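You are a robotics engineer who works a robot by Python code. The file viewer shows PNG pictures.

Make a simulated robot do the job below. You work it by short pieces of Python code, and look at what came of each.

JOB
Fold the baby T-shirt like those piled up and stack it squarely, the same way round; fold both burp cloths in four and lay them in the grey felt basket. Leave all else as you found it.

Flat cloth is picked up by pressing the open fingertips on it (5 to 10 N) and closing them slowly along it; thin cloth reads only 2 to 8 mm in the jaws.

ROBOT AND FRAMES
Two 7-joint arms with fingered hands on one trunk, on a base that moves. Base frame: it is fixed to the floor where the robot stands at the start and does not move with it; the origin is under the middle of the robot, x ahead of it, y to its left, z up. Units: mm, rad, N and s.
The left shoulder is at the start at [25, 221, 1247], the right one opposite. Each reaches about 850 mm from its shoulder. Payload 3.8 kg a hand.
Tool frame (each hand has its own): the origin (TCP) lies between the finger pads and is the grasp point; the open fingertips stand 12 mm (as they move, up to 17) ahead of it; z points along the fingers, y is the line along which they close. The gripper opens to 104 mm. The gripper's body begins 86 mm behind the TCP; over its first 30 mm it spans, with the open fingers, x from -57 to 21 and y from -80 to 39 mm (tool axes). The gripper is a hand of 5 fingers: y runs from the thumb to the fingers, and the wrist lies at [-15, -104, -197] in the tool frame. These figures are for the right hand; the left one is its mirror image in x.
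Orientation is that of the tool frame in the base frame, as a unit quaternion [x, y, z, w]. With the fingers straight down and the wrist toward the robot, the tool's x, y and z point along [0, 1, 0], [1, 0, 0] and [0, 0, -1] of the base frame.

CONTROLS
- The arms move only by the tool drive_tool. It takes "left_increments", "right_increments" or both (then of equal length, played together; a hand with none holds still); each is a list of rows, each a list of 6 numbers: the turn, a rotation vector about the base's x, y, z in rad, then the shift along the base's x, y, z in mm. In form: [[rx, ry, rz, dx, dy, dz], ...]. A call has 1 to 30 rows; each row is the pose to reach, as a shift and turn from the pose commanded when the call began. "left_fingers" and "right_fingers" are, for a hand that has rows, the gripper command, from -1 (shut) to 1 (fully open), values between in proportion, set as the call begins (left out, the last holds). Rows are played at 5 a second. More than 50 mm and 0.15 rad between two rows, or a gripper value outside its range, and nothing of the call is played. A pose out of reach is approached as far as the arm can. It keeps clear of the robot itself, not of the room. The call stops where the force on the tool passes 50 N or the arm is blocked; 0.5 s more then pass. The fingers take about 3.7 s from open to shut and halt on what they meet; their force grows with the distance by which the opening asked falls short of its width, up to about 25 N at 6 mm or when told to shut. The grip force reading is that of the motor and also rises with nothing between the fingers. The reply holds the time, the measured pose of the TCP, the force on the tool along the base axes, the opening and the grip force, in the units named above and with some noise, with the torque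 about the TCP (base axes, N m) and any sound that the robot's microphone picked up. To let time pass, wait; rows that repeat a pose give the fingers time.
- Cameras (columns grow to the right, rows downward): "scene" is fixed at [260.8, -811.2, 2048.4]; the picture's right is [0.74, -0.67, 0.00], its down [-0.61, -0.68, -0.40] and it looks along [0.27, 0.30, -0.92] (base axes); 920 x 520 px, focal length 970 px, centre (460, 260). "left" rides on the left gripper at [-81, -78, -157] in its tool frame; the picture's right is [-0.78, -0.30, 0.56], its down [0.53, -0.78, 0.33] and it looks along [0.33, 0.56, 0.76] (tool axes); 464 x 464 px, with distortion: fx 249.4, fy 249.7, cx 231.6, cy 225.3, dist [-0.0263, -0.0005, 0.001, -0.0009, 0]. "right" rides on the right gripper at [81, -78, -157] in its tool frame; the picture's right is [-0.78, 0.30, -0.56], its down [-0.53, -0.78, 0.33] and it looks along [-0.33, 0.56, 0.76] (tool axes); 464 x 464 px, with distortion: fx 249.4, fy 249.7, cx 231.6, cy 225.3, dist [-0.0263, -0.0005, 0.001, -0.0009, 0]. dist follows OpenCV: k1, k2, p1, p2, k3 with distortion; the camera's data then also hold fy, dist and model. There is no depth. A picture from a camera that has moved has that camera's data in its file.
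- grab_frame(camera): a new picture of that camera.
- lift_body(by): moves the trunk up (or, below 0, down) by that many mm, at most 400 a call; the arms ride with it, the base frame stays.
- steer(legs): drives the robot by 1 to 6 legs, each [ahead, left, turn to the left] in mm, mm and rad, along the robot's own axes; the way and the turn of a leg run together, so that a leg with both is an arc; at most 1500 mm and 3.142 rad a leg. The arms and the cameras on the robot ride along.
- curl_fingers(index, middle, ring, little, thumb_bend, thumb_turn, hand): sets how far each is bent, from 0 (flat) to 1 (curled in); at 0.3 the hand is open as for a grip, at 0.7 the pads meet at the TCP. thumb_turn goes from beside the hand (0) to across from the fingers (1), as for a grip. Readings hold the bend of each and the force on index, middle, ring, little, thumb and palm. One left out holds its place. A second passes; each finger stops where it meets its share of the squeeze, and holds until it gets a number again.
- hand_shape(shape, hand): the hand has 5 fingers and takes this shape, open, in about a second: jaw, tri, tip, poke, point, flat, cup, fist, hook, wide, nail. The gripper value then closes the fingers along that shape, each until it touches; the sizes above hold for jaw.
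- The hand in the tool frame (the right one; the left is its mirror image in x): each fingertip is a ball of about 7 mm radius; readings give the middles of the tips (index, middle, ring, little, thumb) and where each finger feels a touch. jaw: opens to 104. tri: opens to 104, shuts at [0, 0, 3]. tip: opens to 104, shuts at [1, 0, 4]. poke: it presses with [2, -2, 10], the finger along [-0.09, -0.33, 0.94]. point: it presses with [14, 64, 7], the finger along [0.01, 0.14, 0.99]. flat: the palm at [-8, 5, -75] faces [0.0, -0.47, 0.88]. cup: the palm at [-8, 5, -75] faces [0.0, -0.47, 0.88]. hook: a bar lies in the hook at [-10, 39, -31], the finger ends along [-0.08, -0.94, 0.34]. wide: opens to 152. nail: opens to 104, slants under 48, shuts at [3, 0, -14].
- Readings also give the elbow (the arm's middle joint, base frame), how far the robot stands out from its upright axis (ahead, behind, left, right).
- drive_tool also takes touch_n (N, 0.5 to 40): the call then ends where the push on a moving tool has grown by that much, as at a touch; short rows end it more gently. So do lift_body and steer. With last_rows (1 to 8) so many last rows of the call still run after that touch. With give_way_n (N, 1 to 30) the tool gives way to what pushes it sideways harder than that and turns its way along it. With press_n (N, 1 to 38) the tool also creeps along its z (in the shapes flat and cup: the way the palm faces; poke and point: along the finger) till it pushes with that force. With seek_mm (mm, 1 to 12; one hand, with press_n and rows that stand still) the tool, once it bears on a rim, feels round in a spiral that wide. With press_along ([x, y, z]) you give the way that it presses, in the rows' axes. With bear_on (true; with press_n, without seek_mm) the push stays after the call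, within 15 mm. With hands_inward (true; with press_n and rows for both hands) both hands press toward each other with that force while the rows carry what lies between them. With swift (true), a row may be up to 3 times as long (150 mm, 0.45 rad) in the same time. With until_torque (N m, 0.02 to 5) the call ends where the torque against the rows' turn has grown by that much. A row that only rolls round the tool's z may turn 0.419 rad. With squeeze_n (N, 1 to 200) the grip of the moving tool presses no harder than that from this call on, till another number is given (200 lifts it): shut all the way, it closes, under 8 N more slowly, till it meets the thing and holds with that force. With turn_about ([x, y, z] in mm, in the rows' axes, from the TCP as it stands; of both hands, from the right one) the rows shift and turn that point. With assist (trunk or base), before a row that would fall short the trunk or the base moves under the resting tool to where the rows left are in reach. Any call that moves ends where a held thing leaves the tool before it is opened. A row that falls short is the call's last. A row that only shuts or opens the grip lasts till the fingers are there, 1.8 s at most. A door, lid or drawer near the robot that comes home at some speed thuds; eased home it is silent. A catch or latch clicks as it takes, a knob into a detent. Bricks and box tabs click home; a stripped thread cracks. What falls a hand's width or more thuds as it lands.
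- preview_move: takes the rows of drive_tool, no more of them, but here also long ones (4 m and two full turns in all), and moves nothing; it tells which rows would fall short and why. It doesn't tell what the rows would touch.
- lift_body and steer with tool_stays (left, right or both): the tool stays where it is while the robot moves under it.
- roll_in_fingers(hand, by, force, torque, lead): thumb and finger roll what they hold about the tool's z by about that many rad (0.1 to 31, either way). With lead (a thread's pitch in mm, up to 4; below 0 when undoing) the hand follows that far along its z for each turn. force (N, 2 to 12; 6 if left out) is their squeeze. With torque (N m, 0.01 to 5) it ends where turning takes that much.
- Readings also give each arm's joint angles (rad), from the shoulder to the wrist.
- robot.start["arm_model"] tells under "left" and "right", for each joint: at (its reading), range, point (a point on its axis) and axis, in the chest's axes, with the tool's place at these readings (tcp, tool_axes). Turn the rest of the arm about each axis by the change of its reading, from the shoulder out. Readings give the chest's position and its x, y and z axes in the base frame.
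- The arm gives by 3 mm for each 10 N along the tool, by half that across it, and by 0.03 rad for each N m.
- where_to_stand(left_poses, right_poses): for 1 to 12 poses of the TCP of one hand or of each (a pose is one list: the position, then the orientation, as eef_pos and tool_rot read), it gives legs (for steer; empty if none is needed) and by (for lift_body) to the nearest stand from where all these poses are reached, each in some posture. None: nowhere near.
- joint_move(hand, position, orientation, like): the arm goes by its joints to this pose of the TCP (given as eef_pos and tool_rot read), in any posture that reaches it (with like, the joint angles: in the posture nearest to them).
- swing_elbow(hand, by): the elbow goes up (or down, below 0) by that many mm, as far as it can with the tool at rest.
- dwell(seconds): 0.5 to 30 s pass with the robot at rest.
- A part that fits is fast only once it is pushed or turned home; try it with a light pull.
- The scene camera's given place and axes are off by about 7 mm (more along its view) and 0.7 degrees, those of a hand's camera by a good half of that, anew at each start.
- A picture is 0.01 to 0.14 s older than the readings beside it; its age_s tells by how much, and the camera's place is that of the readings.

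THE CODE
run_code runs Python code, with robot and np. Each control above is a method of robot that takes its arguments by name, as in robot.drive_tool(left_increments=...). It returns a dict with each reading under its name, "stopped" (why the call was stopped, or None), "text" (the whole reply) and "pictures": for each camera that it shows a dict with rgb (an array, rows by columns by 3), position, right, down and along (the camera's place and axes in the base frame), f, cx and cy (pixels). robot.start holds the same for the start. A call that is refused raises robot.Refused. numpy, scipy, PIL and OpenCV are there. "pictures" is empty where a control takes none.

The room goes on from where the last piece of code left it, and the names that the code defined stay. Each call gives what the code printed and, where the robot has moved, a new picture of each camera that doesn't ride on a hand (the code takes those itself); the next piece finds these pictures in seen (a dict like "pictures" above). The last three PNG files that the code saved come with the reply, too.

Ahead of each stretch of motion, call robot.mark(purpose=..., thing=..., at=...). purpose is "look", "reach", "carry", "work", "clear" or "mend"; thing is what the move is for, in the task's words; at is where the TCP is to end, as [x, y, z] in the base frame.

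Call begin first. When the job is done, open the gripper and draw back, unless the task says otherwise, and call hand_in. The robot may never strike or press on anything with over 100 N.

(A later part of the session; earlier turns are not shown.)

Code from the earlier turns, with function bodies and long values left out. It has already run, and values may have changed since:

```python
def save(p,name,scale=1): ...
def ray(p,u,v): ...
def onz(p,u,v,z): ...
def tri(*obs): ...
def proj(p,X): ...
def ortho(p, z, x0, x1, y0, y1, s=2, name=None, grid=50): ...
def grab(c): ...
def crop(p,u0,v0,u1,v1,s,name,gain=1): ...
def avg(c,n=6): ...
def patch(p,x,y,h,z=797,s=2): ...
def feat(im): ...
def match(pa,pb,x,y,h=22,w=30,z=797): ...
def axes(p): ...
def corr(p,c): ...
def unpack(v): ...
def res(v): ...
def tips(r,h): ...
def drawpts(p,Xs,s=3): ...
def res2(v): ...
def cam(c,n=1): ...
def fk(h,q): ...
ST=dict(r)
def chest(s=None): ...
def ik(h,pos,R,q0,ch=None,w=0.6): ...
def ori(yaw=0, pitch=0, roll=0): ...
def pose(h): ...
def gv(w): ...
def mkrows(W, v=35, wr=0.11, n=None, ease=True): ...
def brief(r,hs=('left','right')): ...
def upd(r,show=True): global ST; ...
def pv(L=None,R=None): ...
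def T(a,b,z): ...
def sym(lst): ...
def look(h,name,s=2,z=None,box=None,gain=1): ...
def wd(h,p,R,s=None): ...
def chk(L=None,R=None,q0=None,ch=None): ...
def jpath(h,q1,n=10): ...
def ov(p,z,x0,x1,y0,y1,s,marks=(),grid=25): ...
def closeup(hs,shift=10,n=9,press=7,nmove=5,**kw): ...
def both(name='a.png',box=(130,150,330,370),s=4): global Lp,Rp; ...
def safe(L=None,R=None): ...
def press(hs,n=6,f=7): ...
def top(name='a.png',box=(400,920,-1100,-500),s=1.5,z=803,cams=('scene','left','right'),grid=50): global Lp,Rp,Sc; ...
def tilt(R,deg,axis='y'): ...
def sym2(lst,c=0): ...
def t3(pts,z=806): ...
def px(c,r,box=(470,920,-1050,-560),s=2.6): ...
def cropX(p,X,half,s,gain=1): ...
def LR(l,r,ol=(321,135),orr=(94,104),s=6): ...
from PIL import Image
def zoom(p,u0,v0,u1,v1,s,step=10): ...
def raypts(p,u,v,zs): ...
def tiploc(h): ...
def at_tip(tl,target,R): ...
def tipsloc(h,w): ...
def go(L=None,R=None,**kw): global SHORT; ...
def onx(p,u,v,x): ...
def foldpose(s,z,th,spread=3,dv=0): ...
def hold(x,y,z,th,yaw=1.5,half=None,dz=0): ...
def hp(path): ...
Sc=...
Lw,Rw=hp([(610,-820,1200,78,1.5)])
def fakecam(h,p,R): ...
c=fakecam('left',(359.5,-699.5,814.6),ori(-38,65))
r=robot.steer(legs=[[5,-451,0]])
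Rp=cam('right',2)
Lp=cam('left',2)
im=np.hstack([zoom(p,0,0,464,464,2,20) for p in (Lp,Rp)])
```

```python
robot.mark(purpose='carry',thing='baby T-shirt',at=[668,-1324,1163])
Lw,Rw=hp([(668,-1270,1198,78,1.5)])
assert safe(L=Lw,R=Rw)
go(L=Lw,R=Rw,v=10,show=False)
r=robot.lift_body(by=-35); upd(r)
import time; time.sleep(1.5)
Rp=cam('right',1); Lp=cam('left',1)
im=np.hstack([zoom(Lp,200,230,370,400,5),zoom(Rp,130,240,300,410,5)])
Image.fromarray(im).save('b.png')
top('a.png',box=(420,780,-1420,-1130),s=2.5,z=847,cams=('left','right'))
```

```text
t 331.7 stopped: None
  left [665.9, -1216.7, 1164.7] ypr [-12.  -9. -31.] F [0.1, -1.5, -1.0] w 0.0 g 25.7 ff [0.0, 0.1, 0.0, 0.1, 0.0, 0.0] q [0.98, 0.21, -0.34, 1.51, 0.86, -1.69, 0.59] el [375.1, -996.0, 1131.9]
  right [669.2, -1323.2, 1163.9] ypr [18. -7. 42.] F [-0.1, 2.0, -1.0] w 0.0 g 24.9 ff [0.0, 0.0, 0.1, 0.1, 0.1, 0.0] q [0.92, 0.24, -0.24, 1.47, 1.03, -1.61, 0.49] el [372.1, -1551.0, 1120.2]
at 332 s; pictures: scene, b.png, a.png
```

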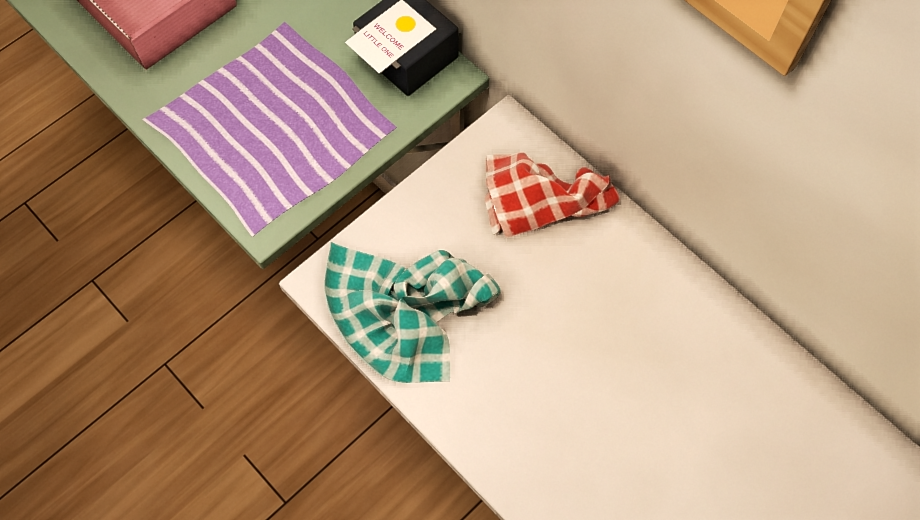

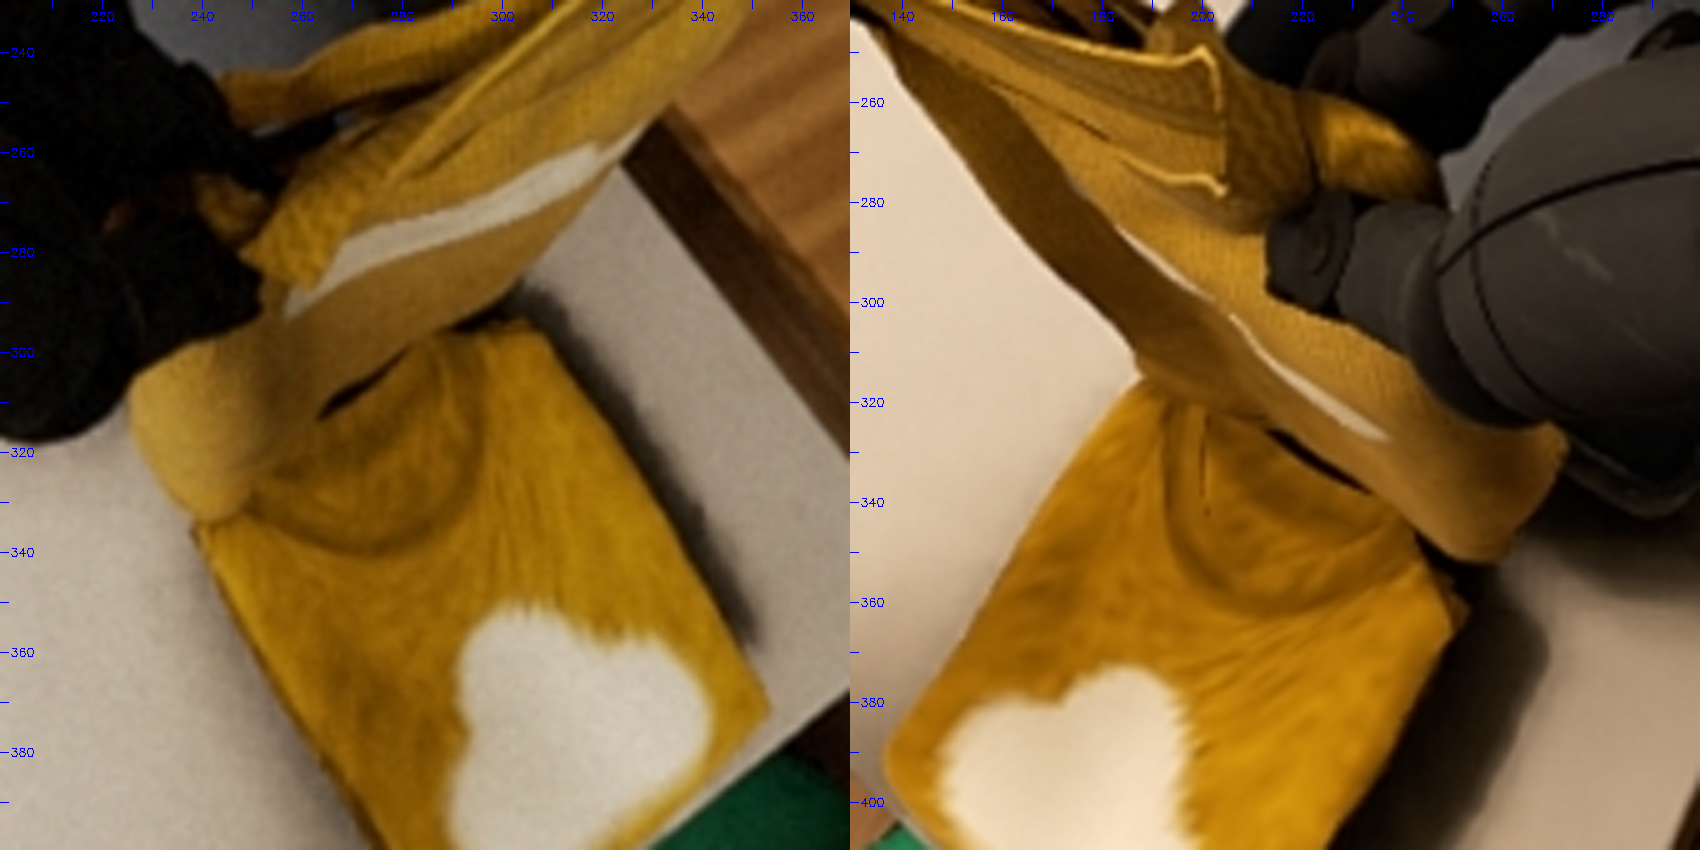

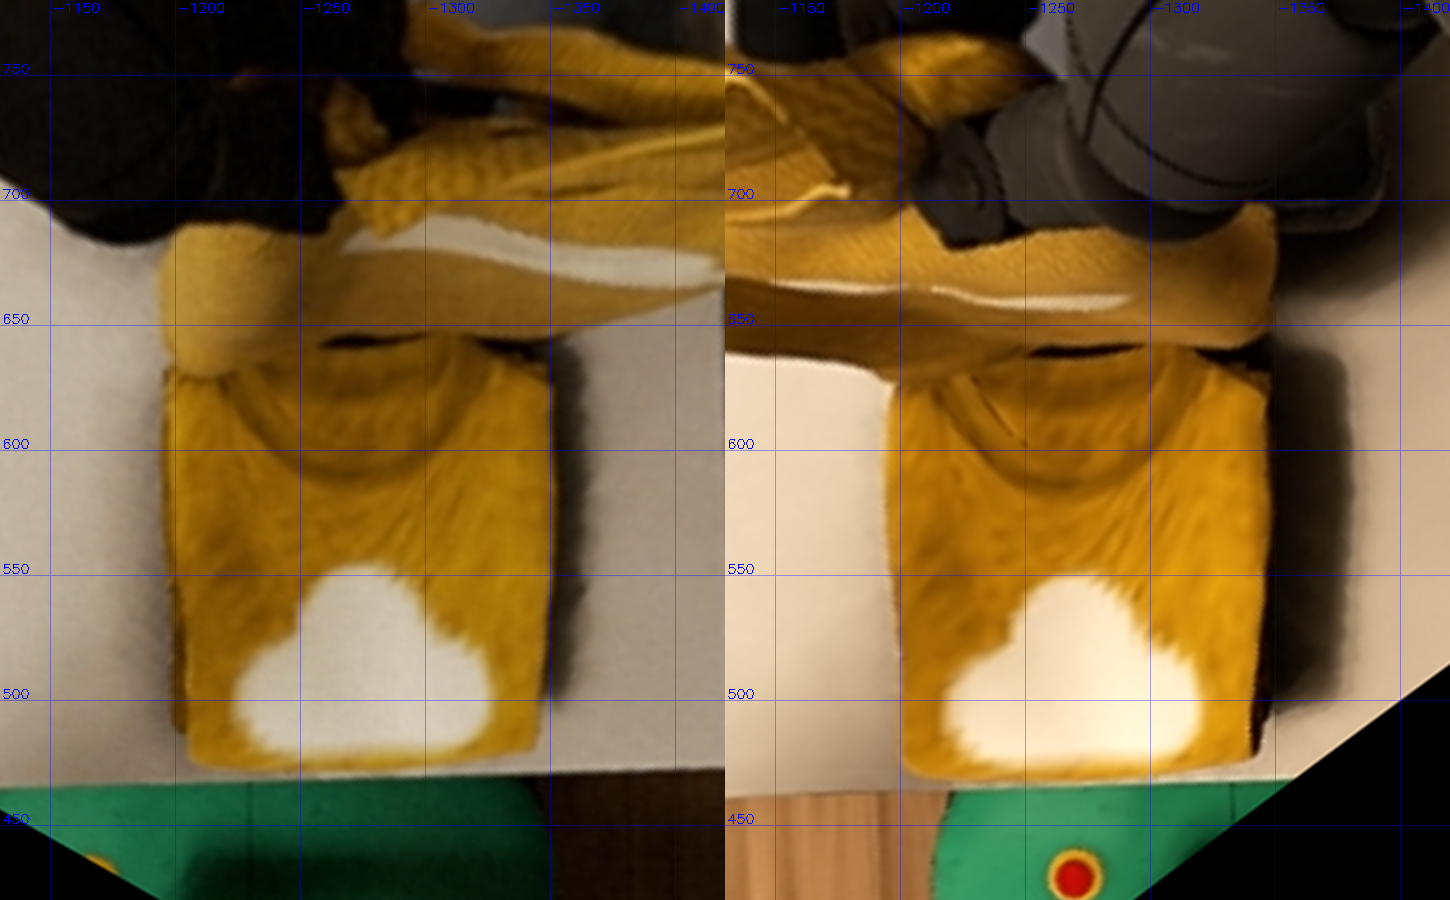

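```python
path=[(653,1158,77),(626,1150,75),(596,1136,72),(564,1114,69),(533,1085,67),(505,1053,66),(484,1024,66),(474,1000,67)]
Lw,Rw=hp([(x,-1270-(668-x)*0.012,z,th,1.5) for x,z,th in path])
assert safe(L=Lw,R=Rw)
robot.mark(purpose='work',thing='baby T-shirt',at=[474,-1326,1000])
def rowsgo(L=None,R=None,**kw):
    k={}
    for h,W in (('left',L),('right',R)):
        if W:
            p0,R0=pose(h); k[h+'_increments']=[np.r_[((Rr or R0)*R0.inv()).as_rotvec() if Rr is not None else np.zeros(3),np.array(p,float)-p0].round(4).tolist() for p,Rr in W] if False else [np.r_[(Rr*R0.inv()).as_rotvec(),np.array(p,float)-p0].round(4).tolist() for p,Rr in W]
    r=robot.drive_tool(**k,**kw); upd(r); return r
go(L=Lw,R=Rw,v=24,wr=0.08)
Rp=cam('right',1); Lp=cam('left',1)
im=np.hstack([zoom(p,0,0,464,464,2,20) for p in (Lp,Rp)])
Image.fromarray(im).save('b.png')
top('a.png',box=(420,780,-1420,-1130),s=2.5,z=853,cams=('left','right'))
```

```text
t 335.5 stopped: None
  left [473.4, -1218.3, 998.3] ypr [-11.   2. -29.] F [0.5, -1.6, -1.2] w 0.0 g 24.7 ff [0.0, 0.0, 0.0, 0.1, 0.1, 0.0] q [0.0, 0.48, -0.33, 2.37, 0.59, -1.29, 0.64] el [143.9, -923.0, 1014.0]
  right [475.1, -1326.6, 999.1] ypr [18.  4. 39.] F [0.0, 1.5, -0.7] w 0.0 g 25.6 ff [0.0, 0.0, 0.0, 0.1, 0.0, 0.0] q [-0.09, 0.4, -0.13, 2.29, 0.9, -1.24, 0.35] el [129.2, -1600.9, 1006.1]
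   left joints allow a turn about the tool's z of: [3.84, -0.873] | right joints allow a turn about the tool's z of: [2.269, -3.491]
at 336 s; pictures: scene, b.png, a.png
```

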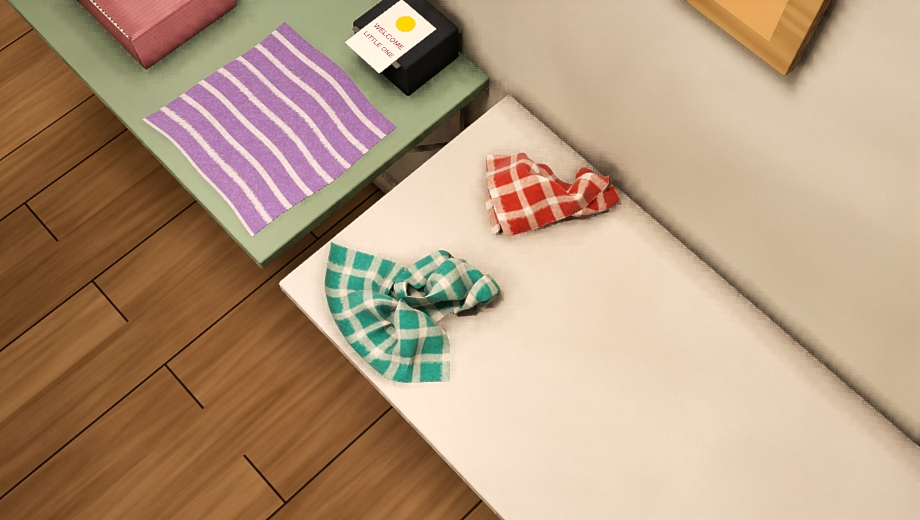

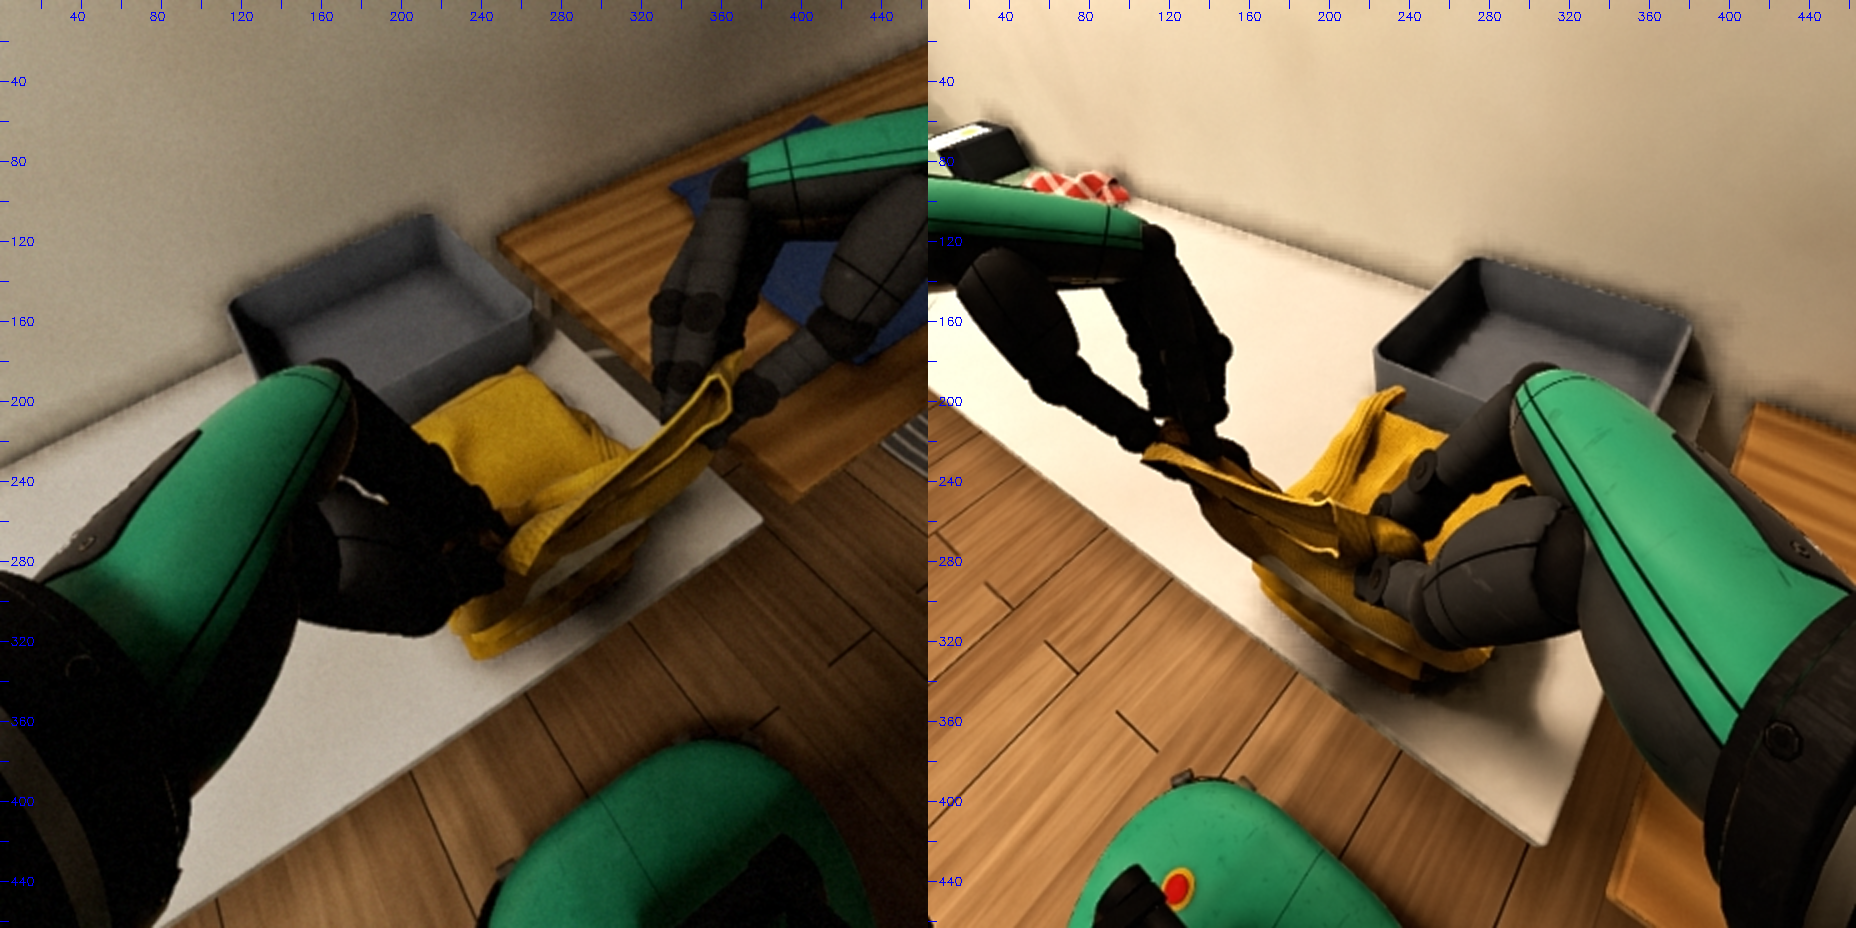

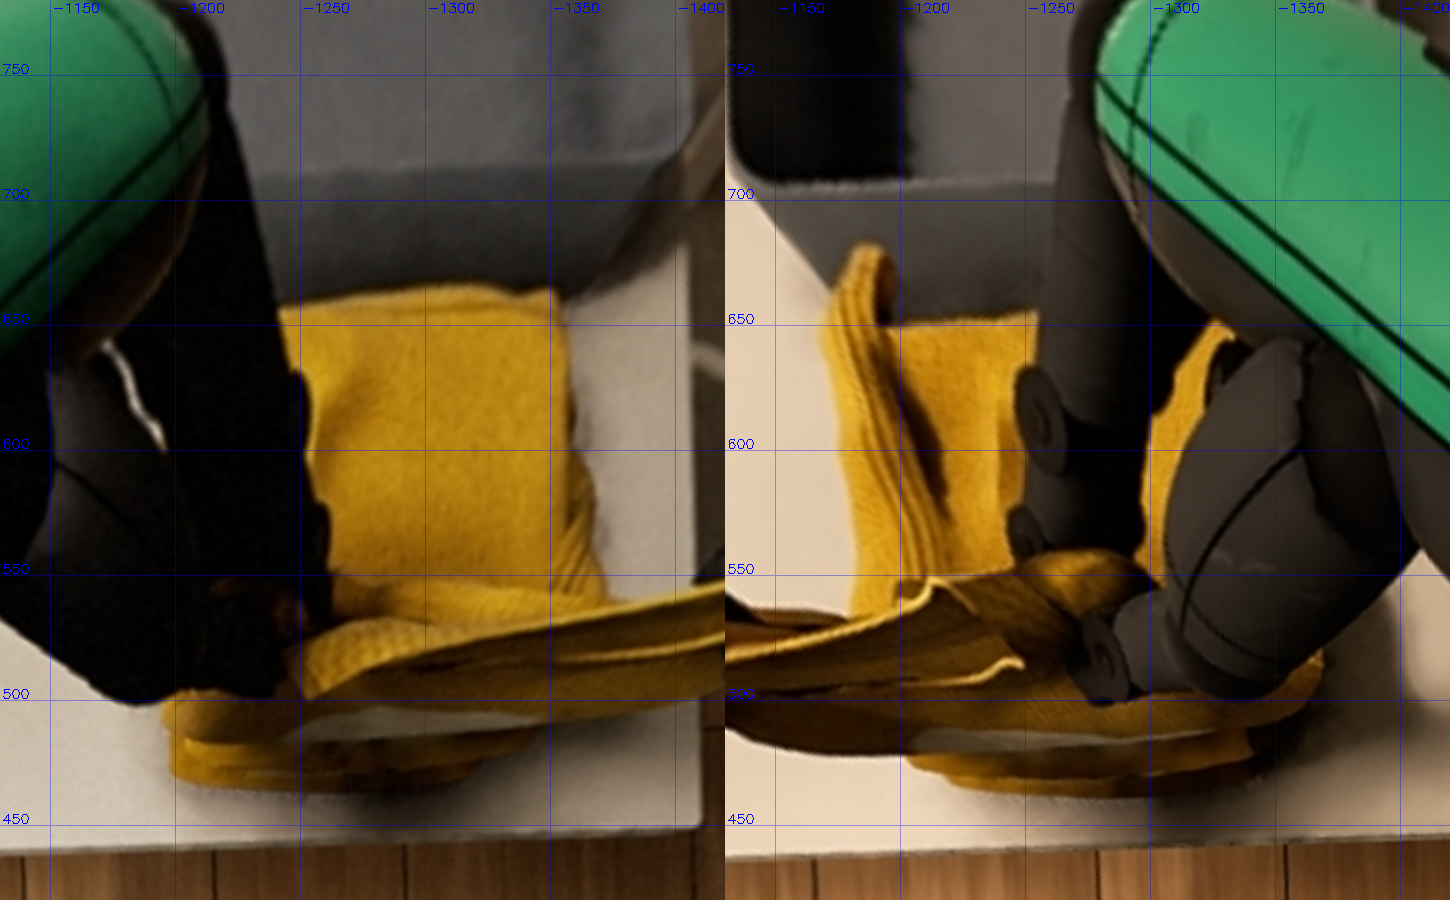

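```python
Rp=cam('right',4); Lp=cam('left',4)
def boost(im,g=0.7): return (255*(im/255.)**g).astype(np.uint8)
im=np.hstack([boost(zoom(Lp,195,170,335,300,6)),zoom(Rp,170,180,310,310,6)])
Image.fromarray(im).save('b.png')
im=np.hstack([boost(zoom(Lp,210,230,350,340,6),0.55),boost(zoom(Rp,150,250,290,360,6))])
Image.fromarray(im).save('a.png')
```

```text
at 336 s; pictures: b.png, a.png
```

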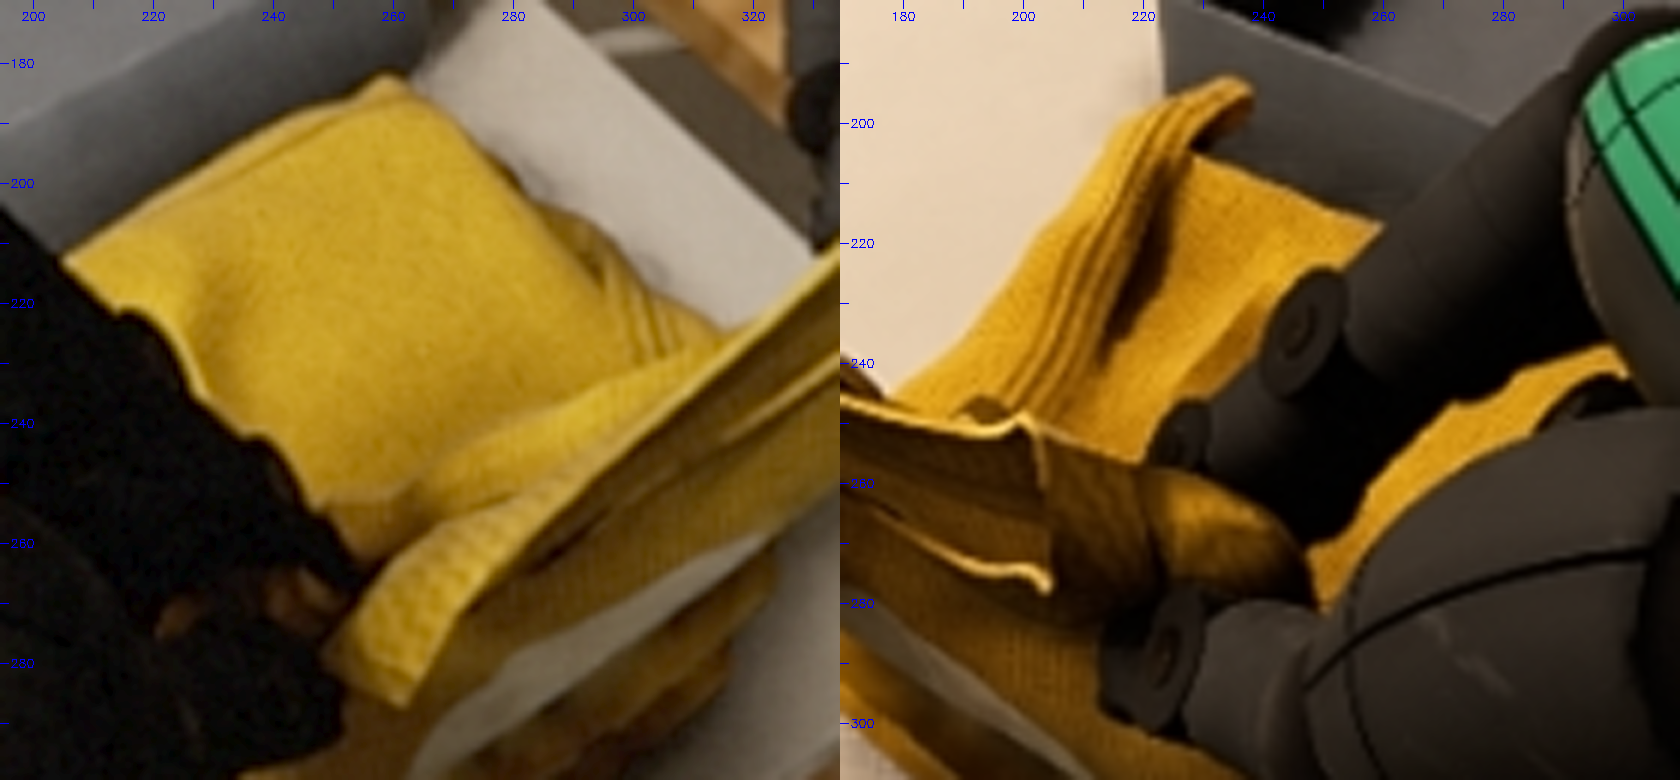

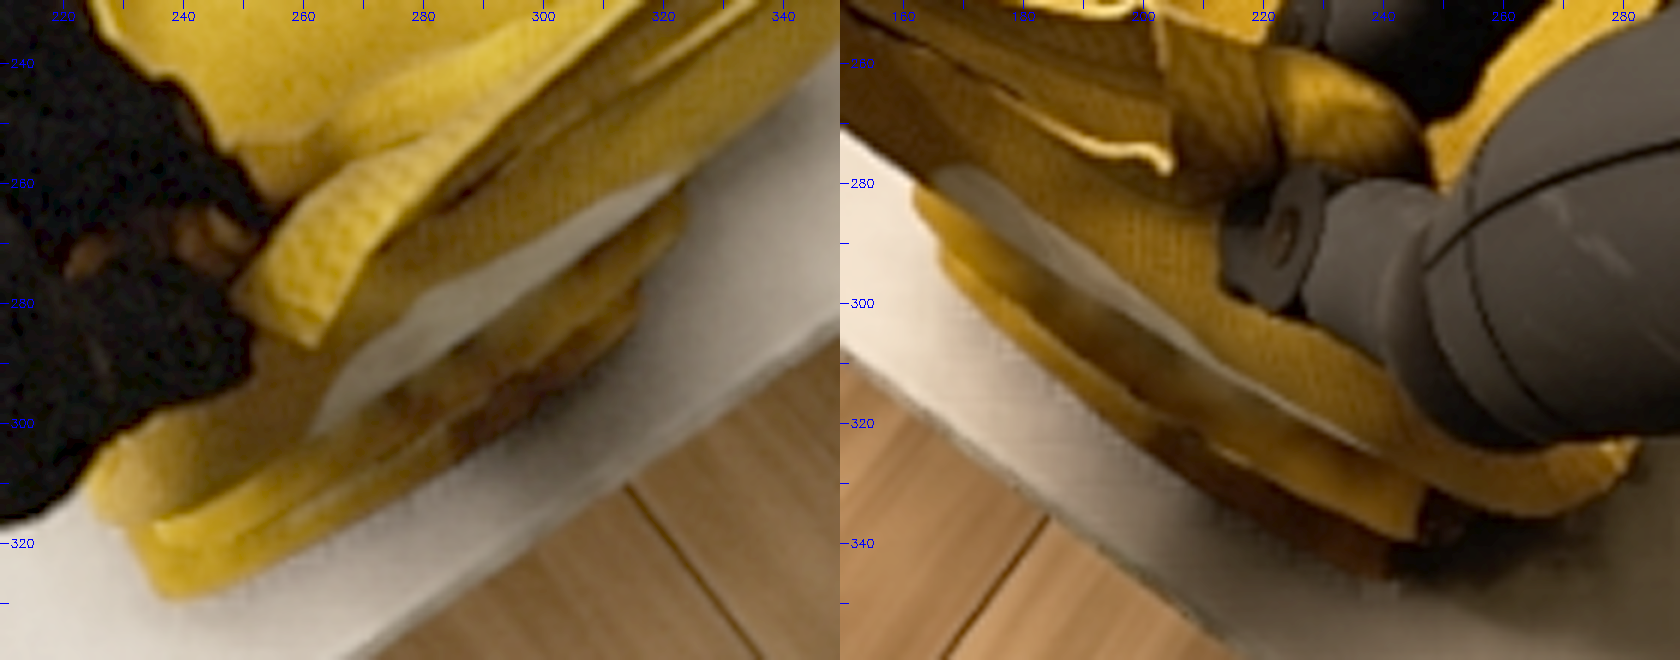

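```python
path=[(530,1001,75),(590,1010,84),(635,1038,86),(662,1064,86)]
Lw,Rw=hp([(x,-1270,z,th,1.5) for x,z,th in path])
assert safe(L=Lw,R=Rw)
robot.mark(purpose='mend',thing='baby T-shirt',at=[662,-1324,1064])
go(L=Lw,R=Rw,v=18,wr=0.08)
Rp=cam('right',3); Lp=cam('left',3)
im=np.hstack([boost(zoom(p,100,170,400,464,3,20),0.8) for p in (Lp,Rp)])
Image.fromarray(im).save('b.png')
top('a.png',box=(420,780,-1420,-1130),s=2.5,z=850,cams=('left','right'))
```

```text
t 339.2 stopped: None
  left [660.4, -1216.0, 1063.6] ypr [-12. -17. -33.] F [0.2, -2.0, -0.8] w 0.0 g 24.7 ff [0.0, 0.0, 0.0, 0.0, 0.0, 0.1] q [0.84, 0.22, -0.38, 1.42, 0.87, -1.61, 0.55] el [353.0, -994.1, 1101.1]
  right [663.7, -1323.7, 1064.1] ypr [ 19. -14.  44.] F [-0.5, 2.5, -1.7] w 0.0 g 25.1 ff [0.0, 0.1, 0.0, 0.1, 0.0, 0.0] q [0.79, 0.24, -0.27, 1.36, 1.04, -1.54, 0.42] el [350.1, -1550.0, 1091.0]
   left joints allow a turn about the tool's z of: [1.396, -1.571] | right joints allow a turn about the tool's z of: [1.745, -1.222]
at 341 s; pictures: scene, b.png, a.png
```

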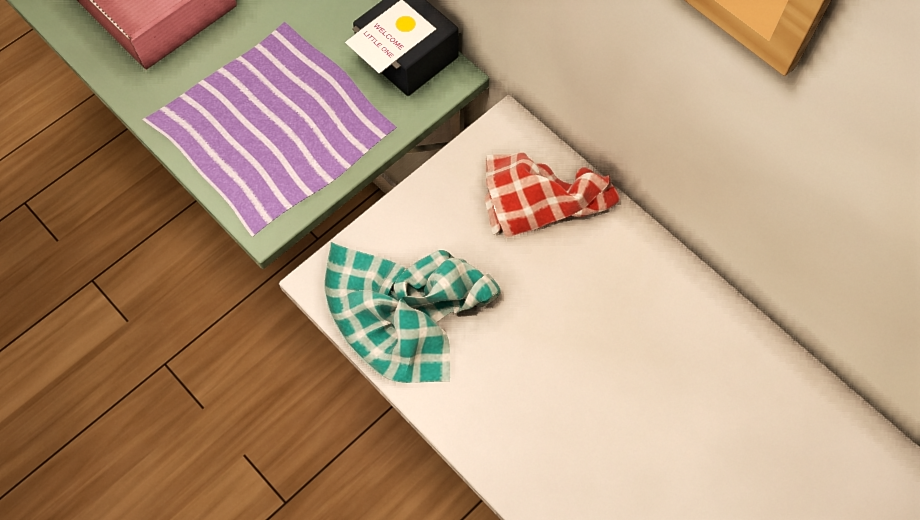

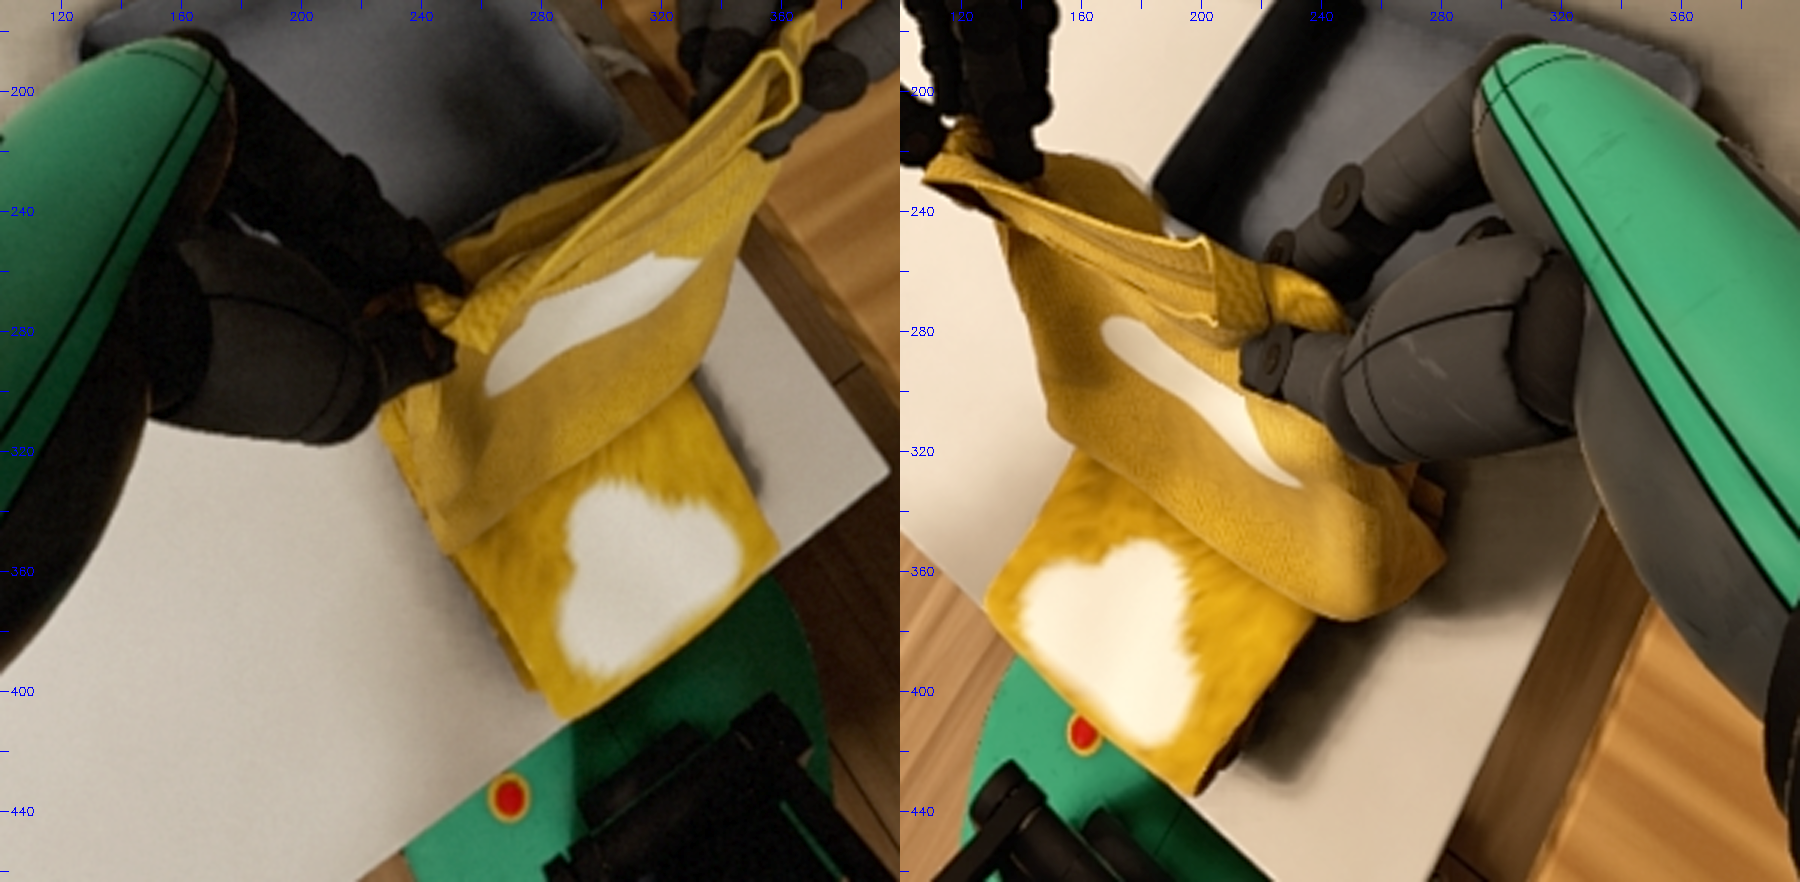

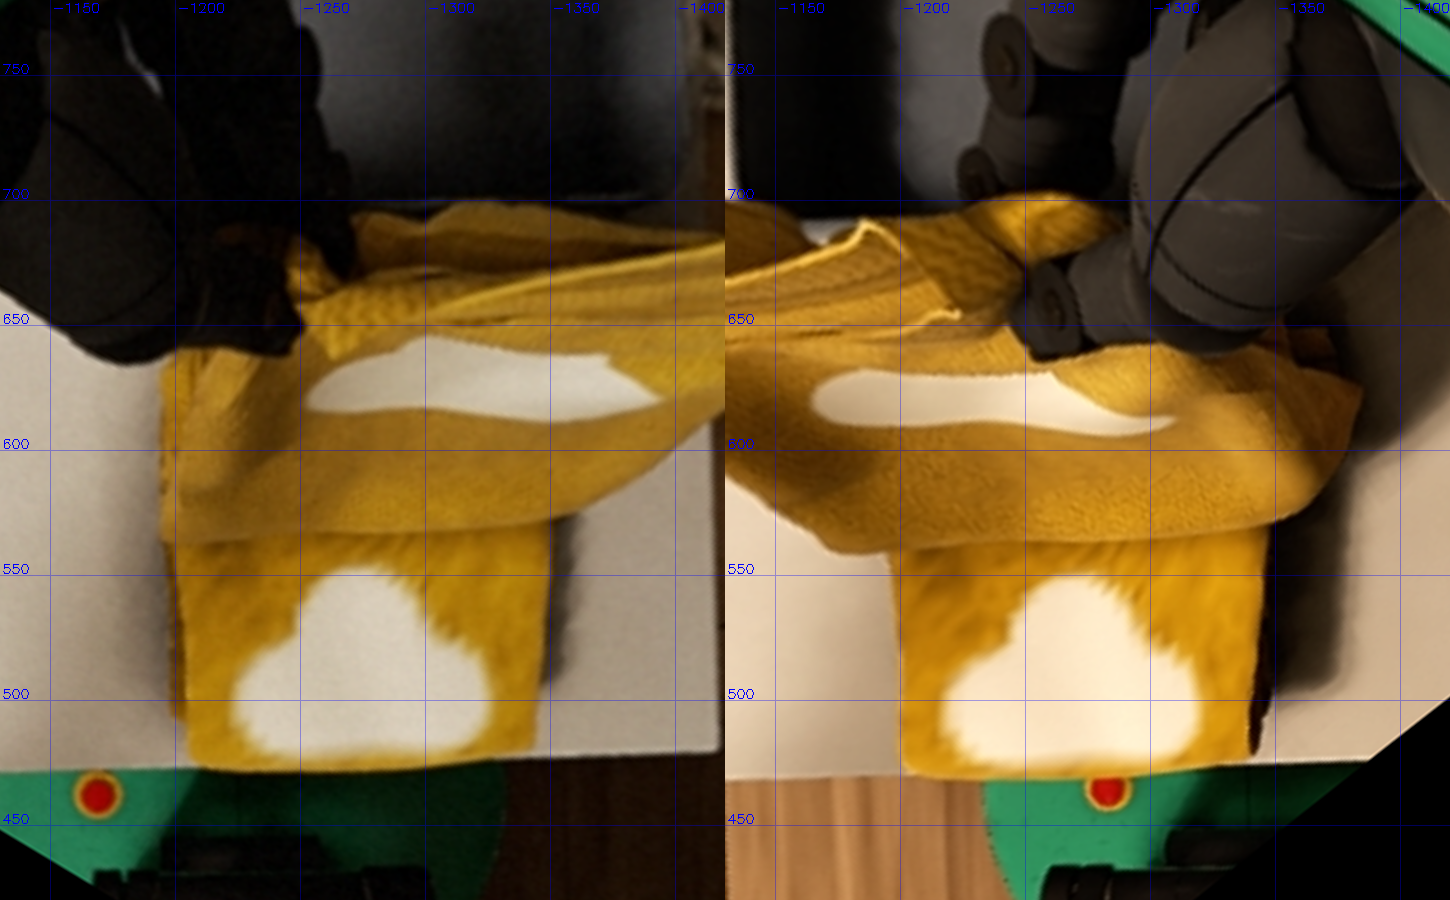

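```python
path=[(680,1085,86),(692,1102,86)]
Lw,Rw=hp([(x,-1268,z,th,1.5) for x,z,th in path])
assert safe(L=Lw,R=Rw)
go(L=Lw,R=Rw,v=12,wr=0.08)
Rp=cam('right',3); Lp=cam('left',3)
im=np.hstack([boost(zoom(Lp,190,230,370,410,5),0.8),boost(zoom(Rp,130,240,310,420,5),0.8)])
Image.fromarray(im).save('b.png')
top('a.png',box=(420,780,-1420,-1130),s=2.5,z=850,cams=('left','right'))
```

```text
t 342.2 stopped: None
  left [690.5, -1214.2, 1102.7] ypr [-12. -17. -33.] F [0.0, -2.0, -1.0] w 0.0 g 25.0 ff [0.0, 0.0, 0.1, 0.0, 0.0, 0.1] q [1.01, 0.21, -0.42, 1.25, 0.93, -1.6, 0.54] el [380.1, -996.0, 1140.9]
  right [693.2, -1321.9, 1102.0] ypr [ 19. -15.  44.] F [-0.3, 2.4, -1.4] w 0.0 g 25.3 ff [0.0, 0.0, 0.1, 0.1, 0.0, 0.1] q [0.96, 0.23, -0.33, 1.2, 1.08, -1.54, 0.43] el [379.1, -1547.0, 1130.0]
   left joints allow a turn about the tool's z of: [1.222, -1.396] | right joints allow a turn about the tool's z of: [1.396, -1.047]
at 344 s; pictures: scene, b.png, a.png
```

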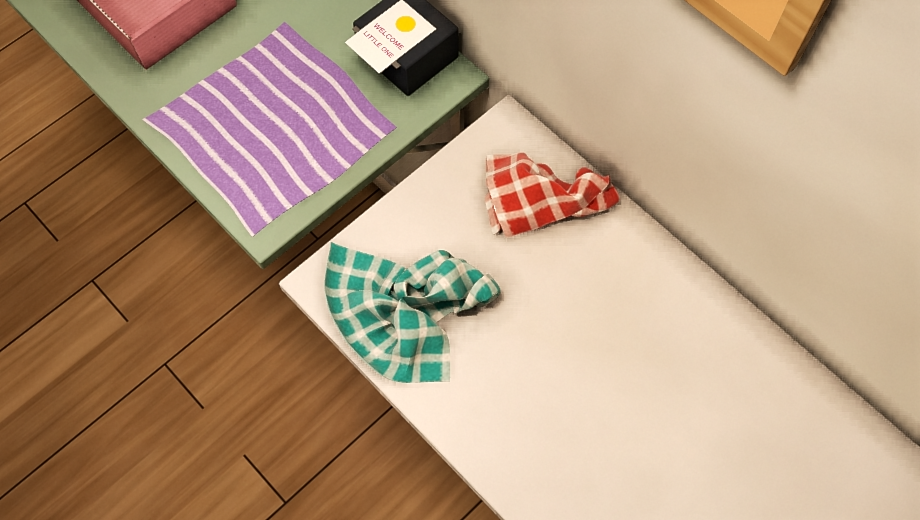

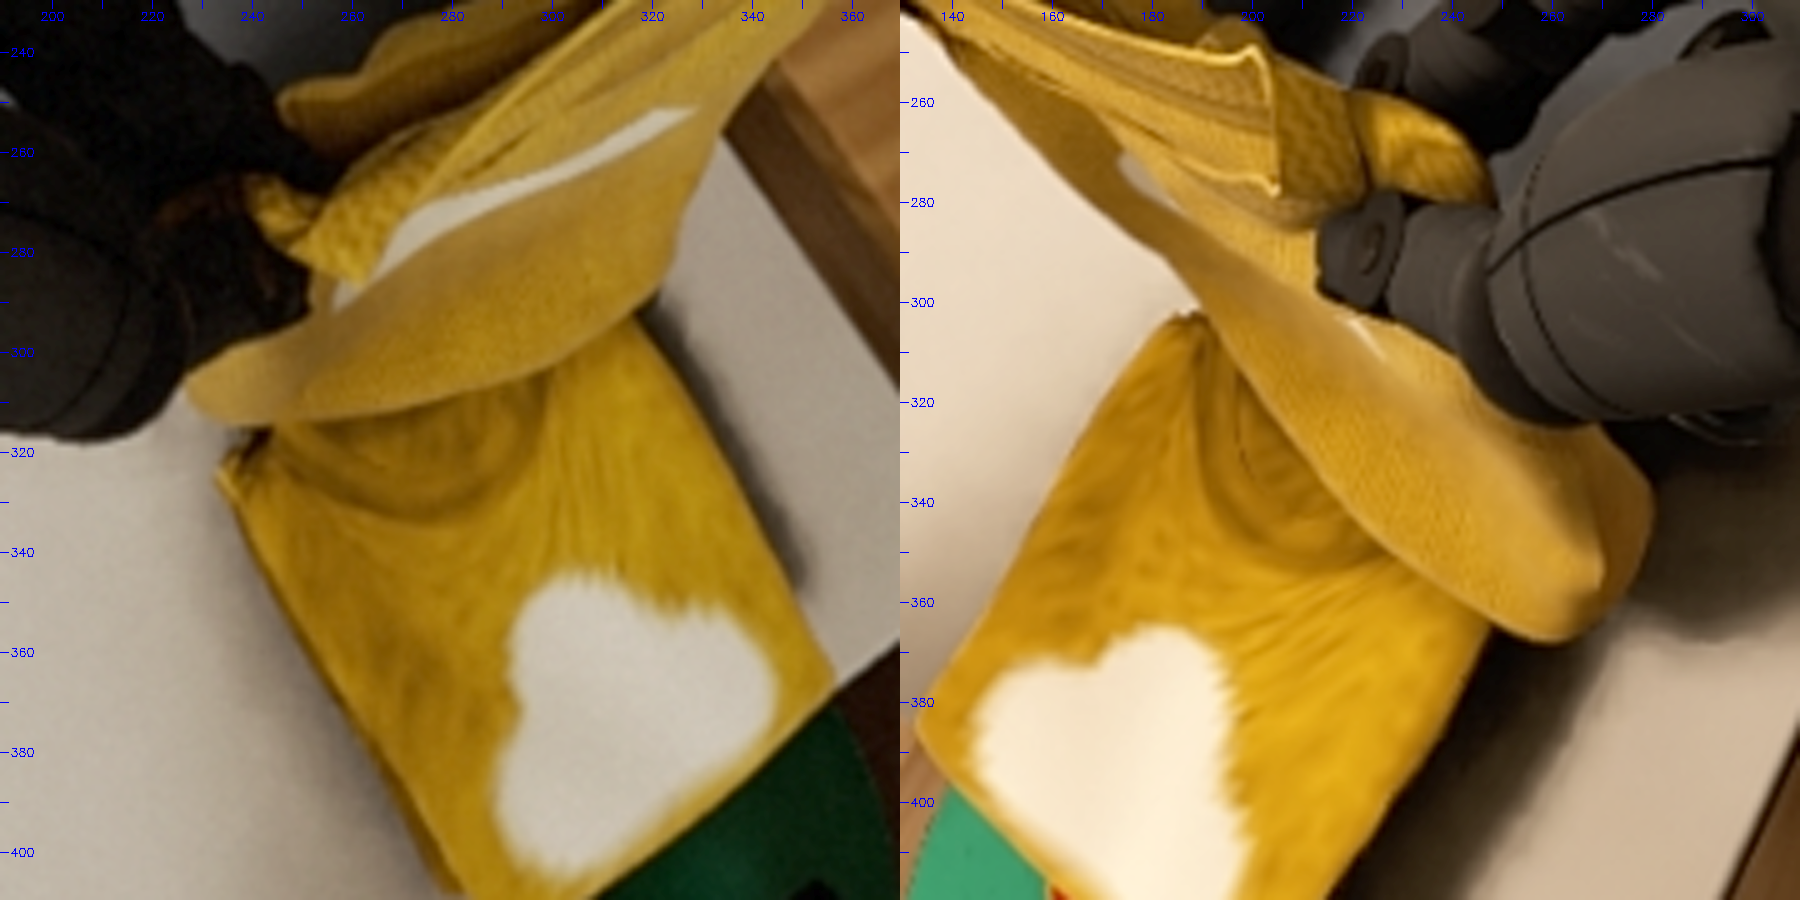

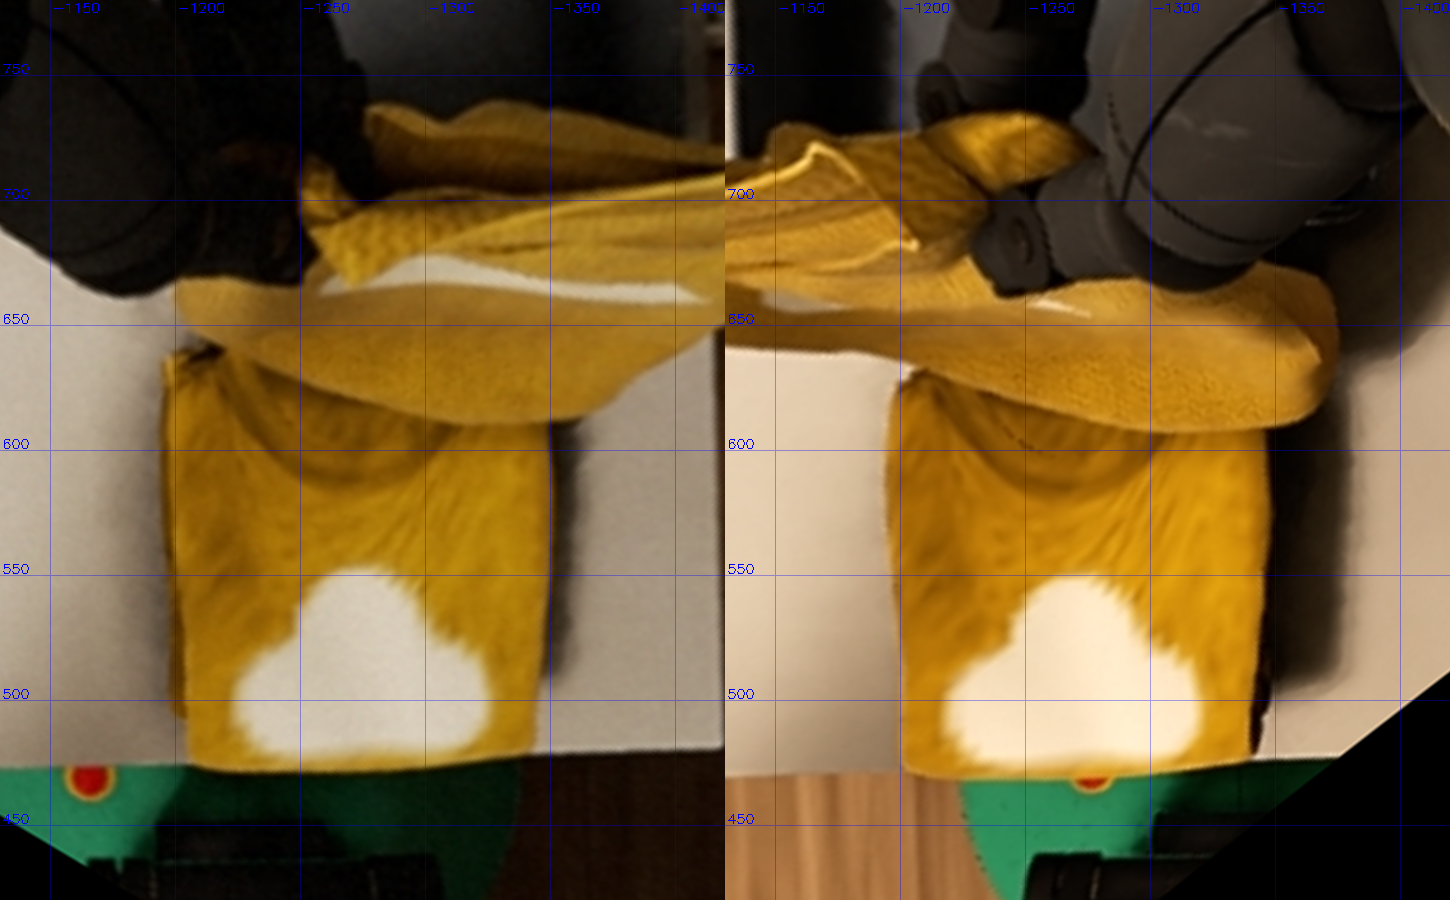

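```python
path=[(650,-1264,1096,80),(600,-1260,1078,74),(558,-1258,1050,69),(520,-1260,1015,66),(492,-1264,985,64)]
Lw,Rw=hp([(x,y,z,th,1.5) for x,y,z,th in path])
assert safe(L=Lw,R=Rw)
robot.mark(purpose='mend',thing='baby T-shirt',at=[492,-1318,985])
go(L=Lw,R=Rw,v=20,wr=0.08)
Rp=cam('right',3); Lp=cam('left',3)
im=np.hstack([boost(zoom(Lp,180,160,360,350,5),0.8),boost(zoom(Rp,140,170,320,360,5),0.9)])
Image.fromarray(im).save('b.png')
top('a.png',box=(420,780,-1420,-1130),s=2.5,z=853,cams=('left','right'))
```

```text
t 346.9 stopped: None
  left [489.9, -1210.1, 985.6] ypr [-11.   5. -28.] F [0.5, -1.6, -1.0] w 0.0 g 24.9 ff [0.0, 0.0, 0.1, 0.0, 0.0, 0.0] q [0.01, 0.55, -0.35, 2.32, 0.6, -1.16, 0.63] el [147.1, -905.0, 1024.1]
  right [493.0, -1318.4, 985.7] ypr [18.  7. 38.] F [0.2, 1.4, -0.9] w 0.0 g 25.5 ff [0.0, 0.0, 0.0, 0.0, 0.0, 0.1] q [-0.05, 0.48, -0.22, 2.22, 0.9, -1.08, 0.36] el [140.0, -1620.2, 1015.0]
   left joints allow a turn about the tool's z of: [3.84, -1.047] | right joints allow a turn about the tool's z of: [1.222, -3.491]
at 347 s; pictures: scene, b.png, a.png
```

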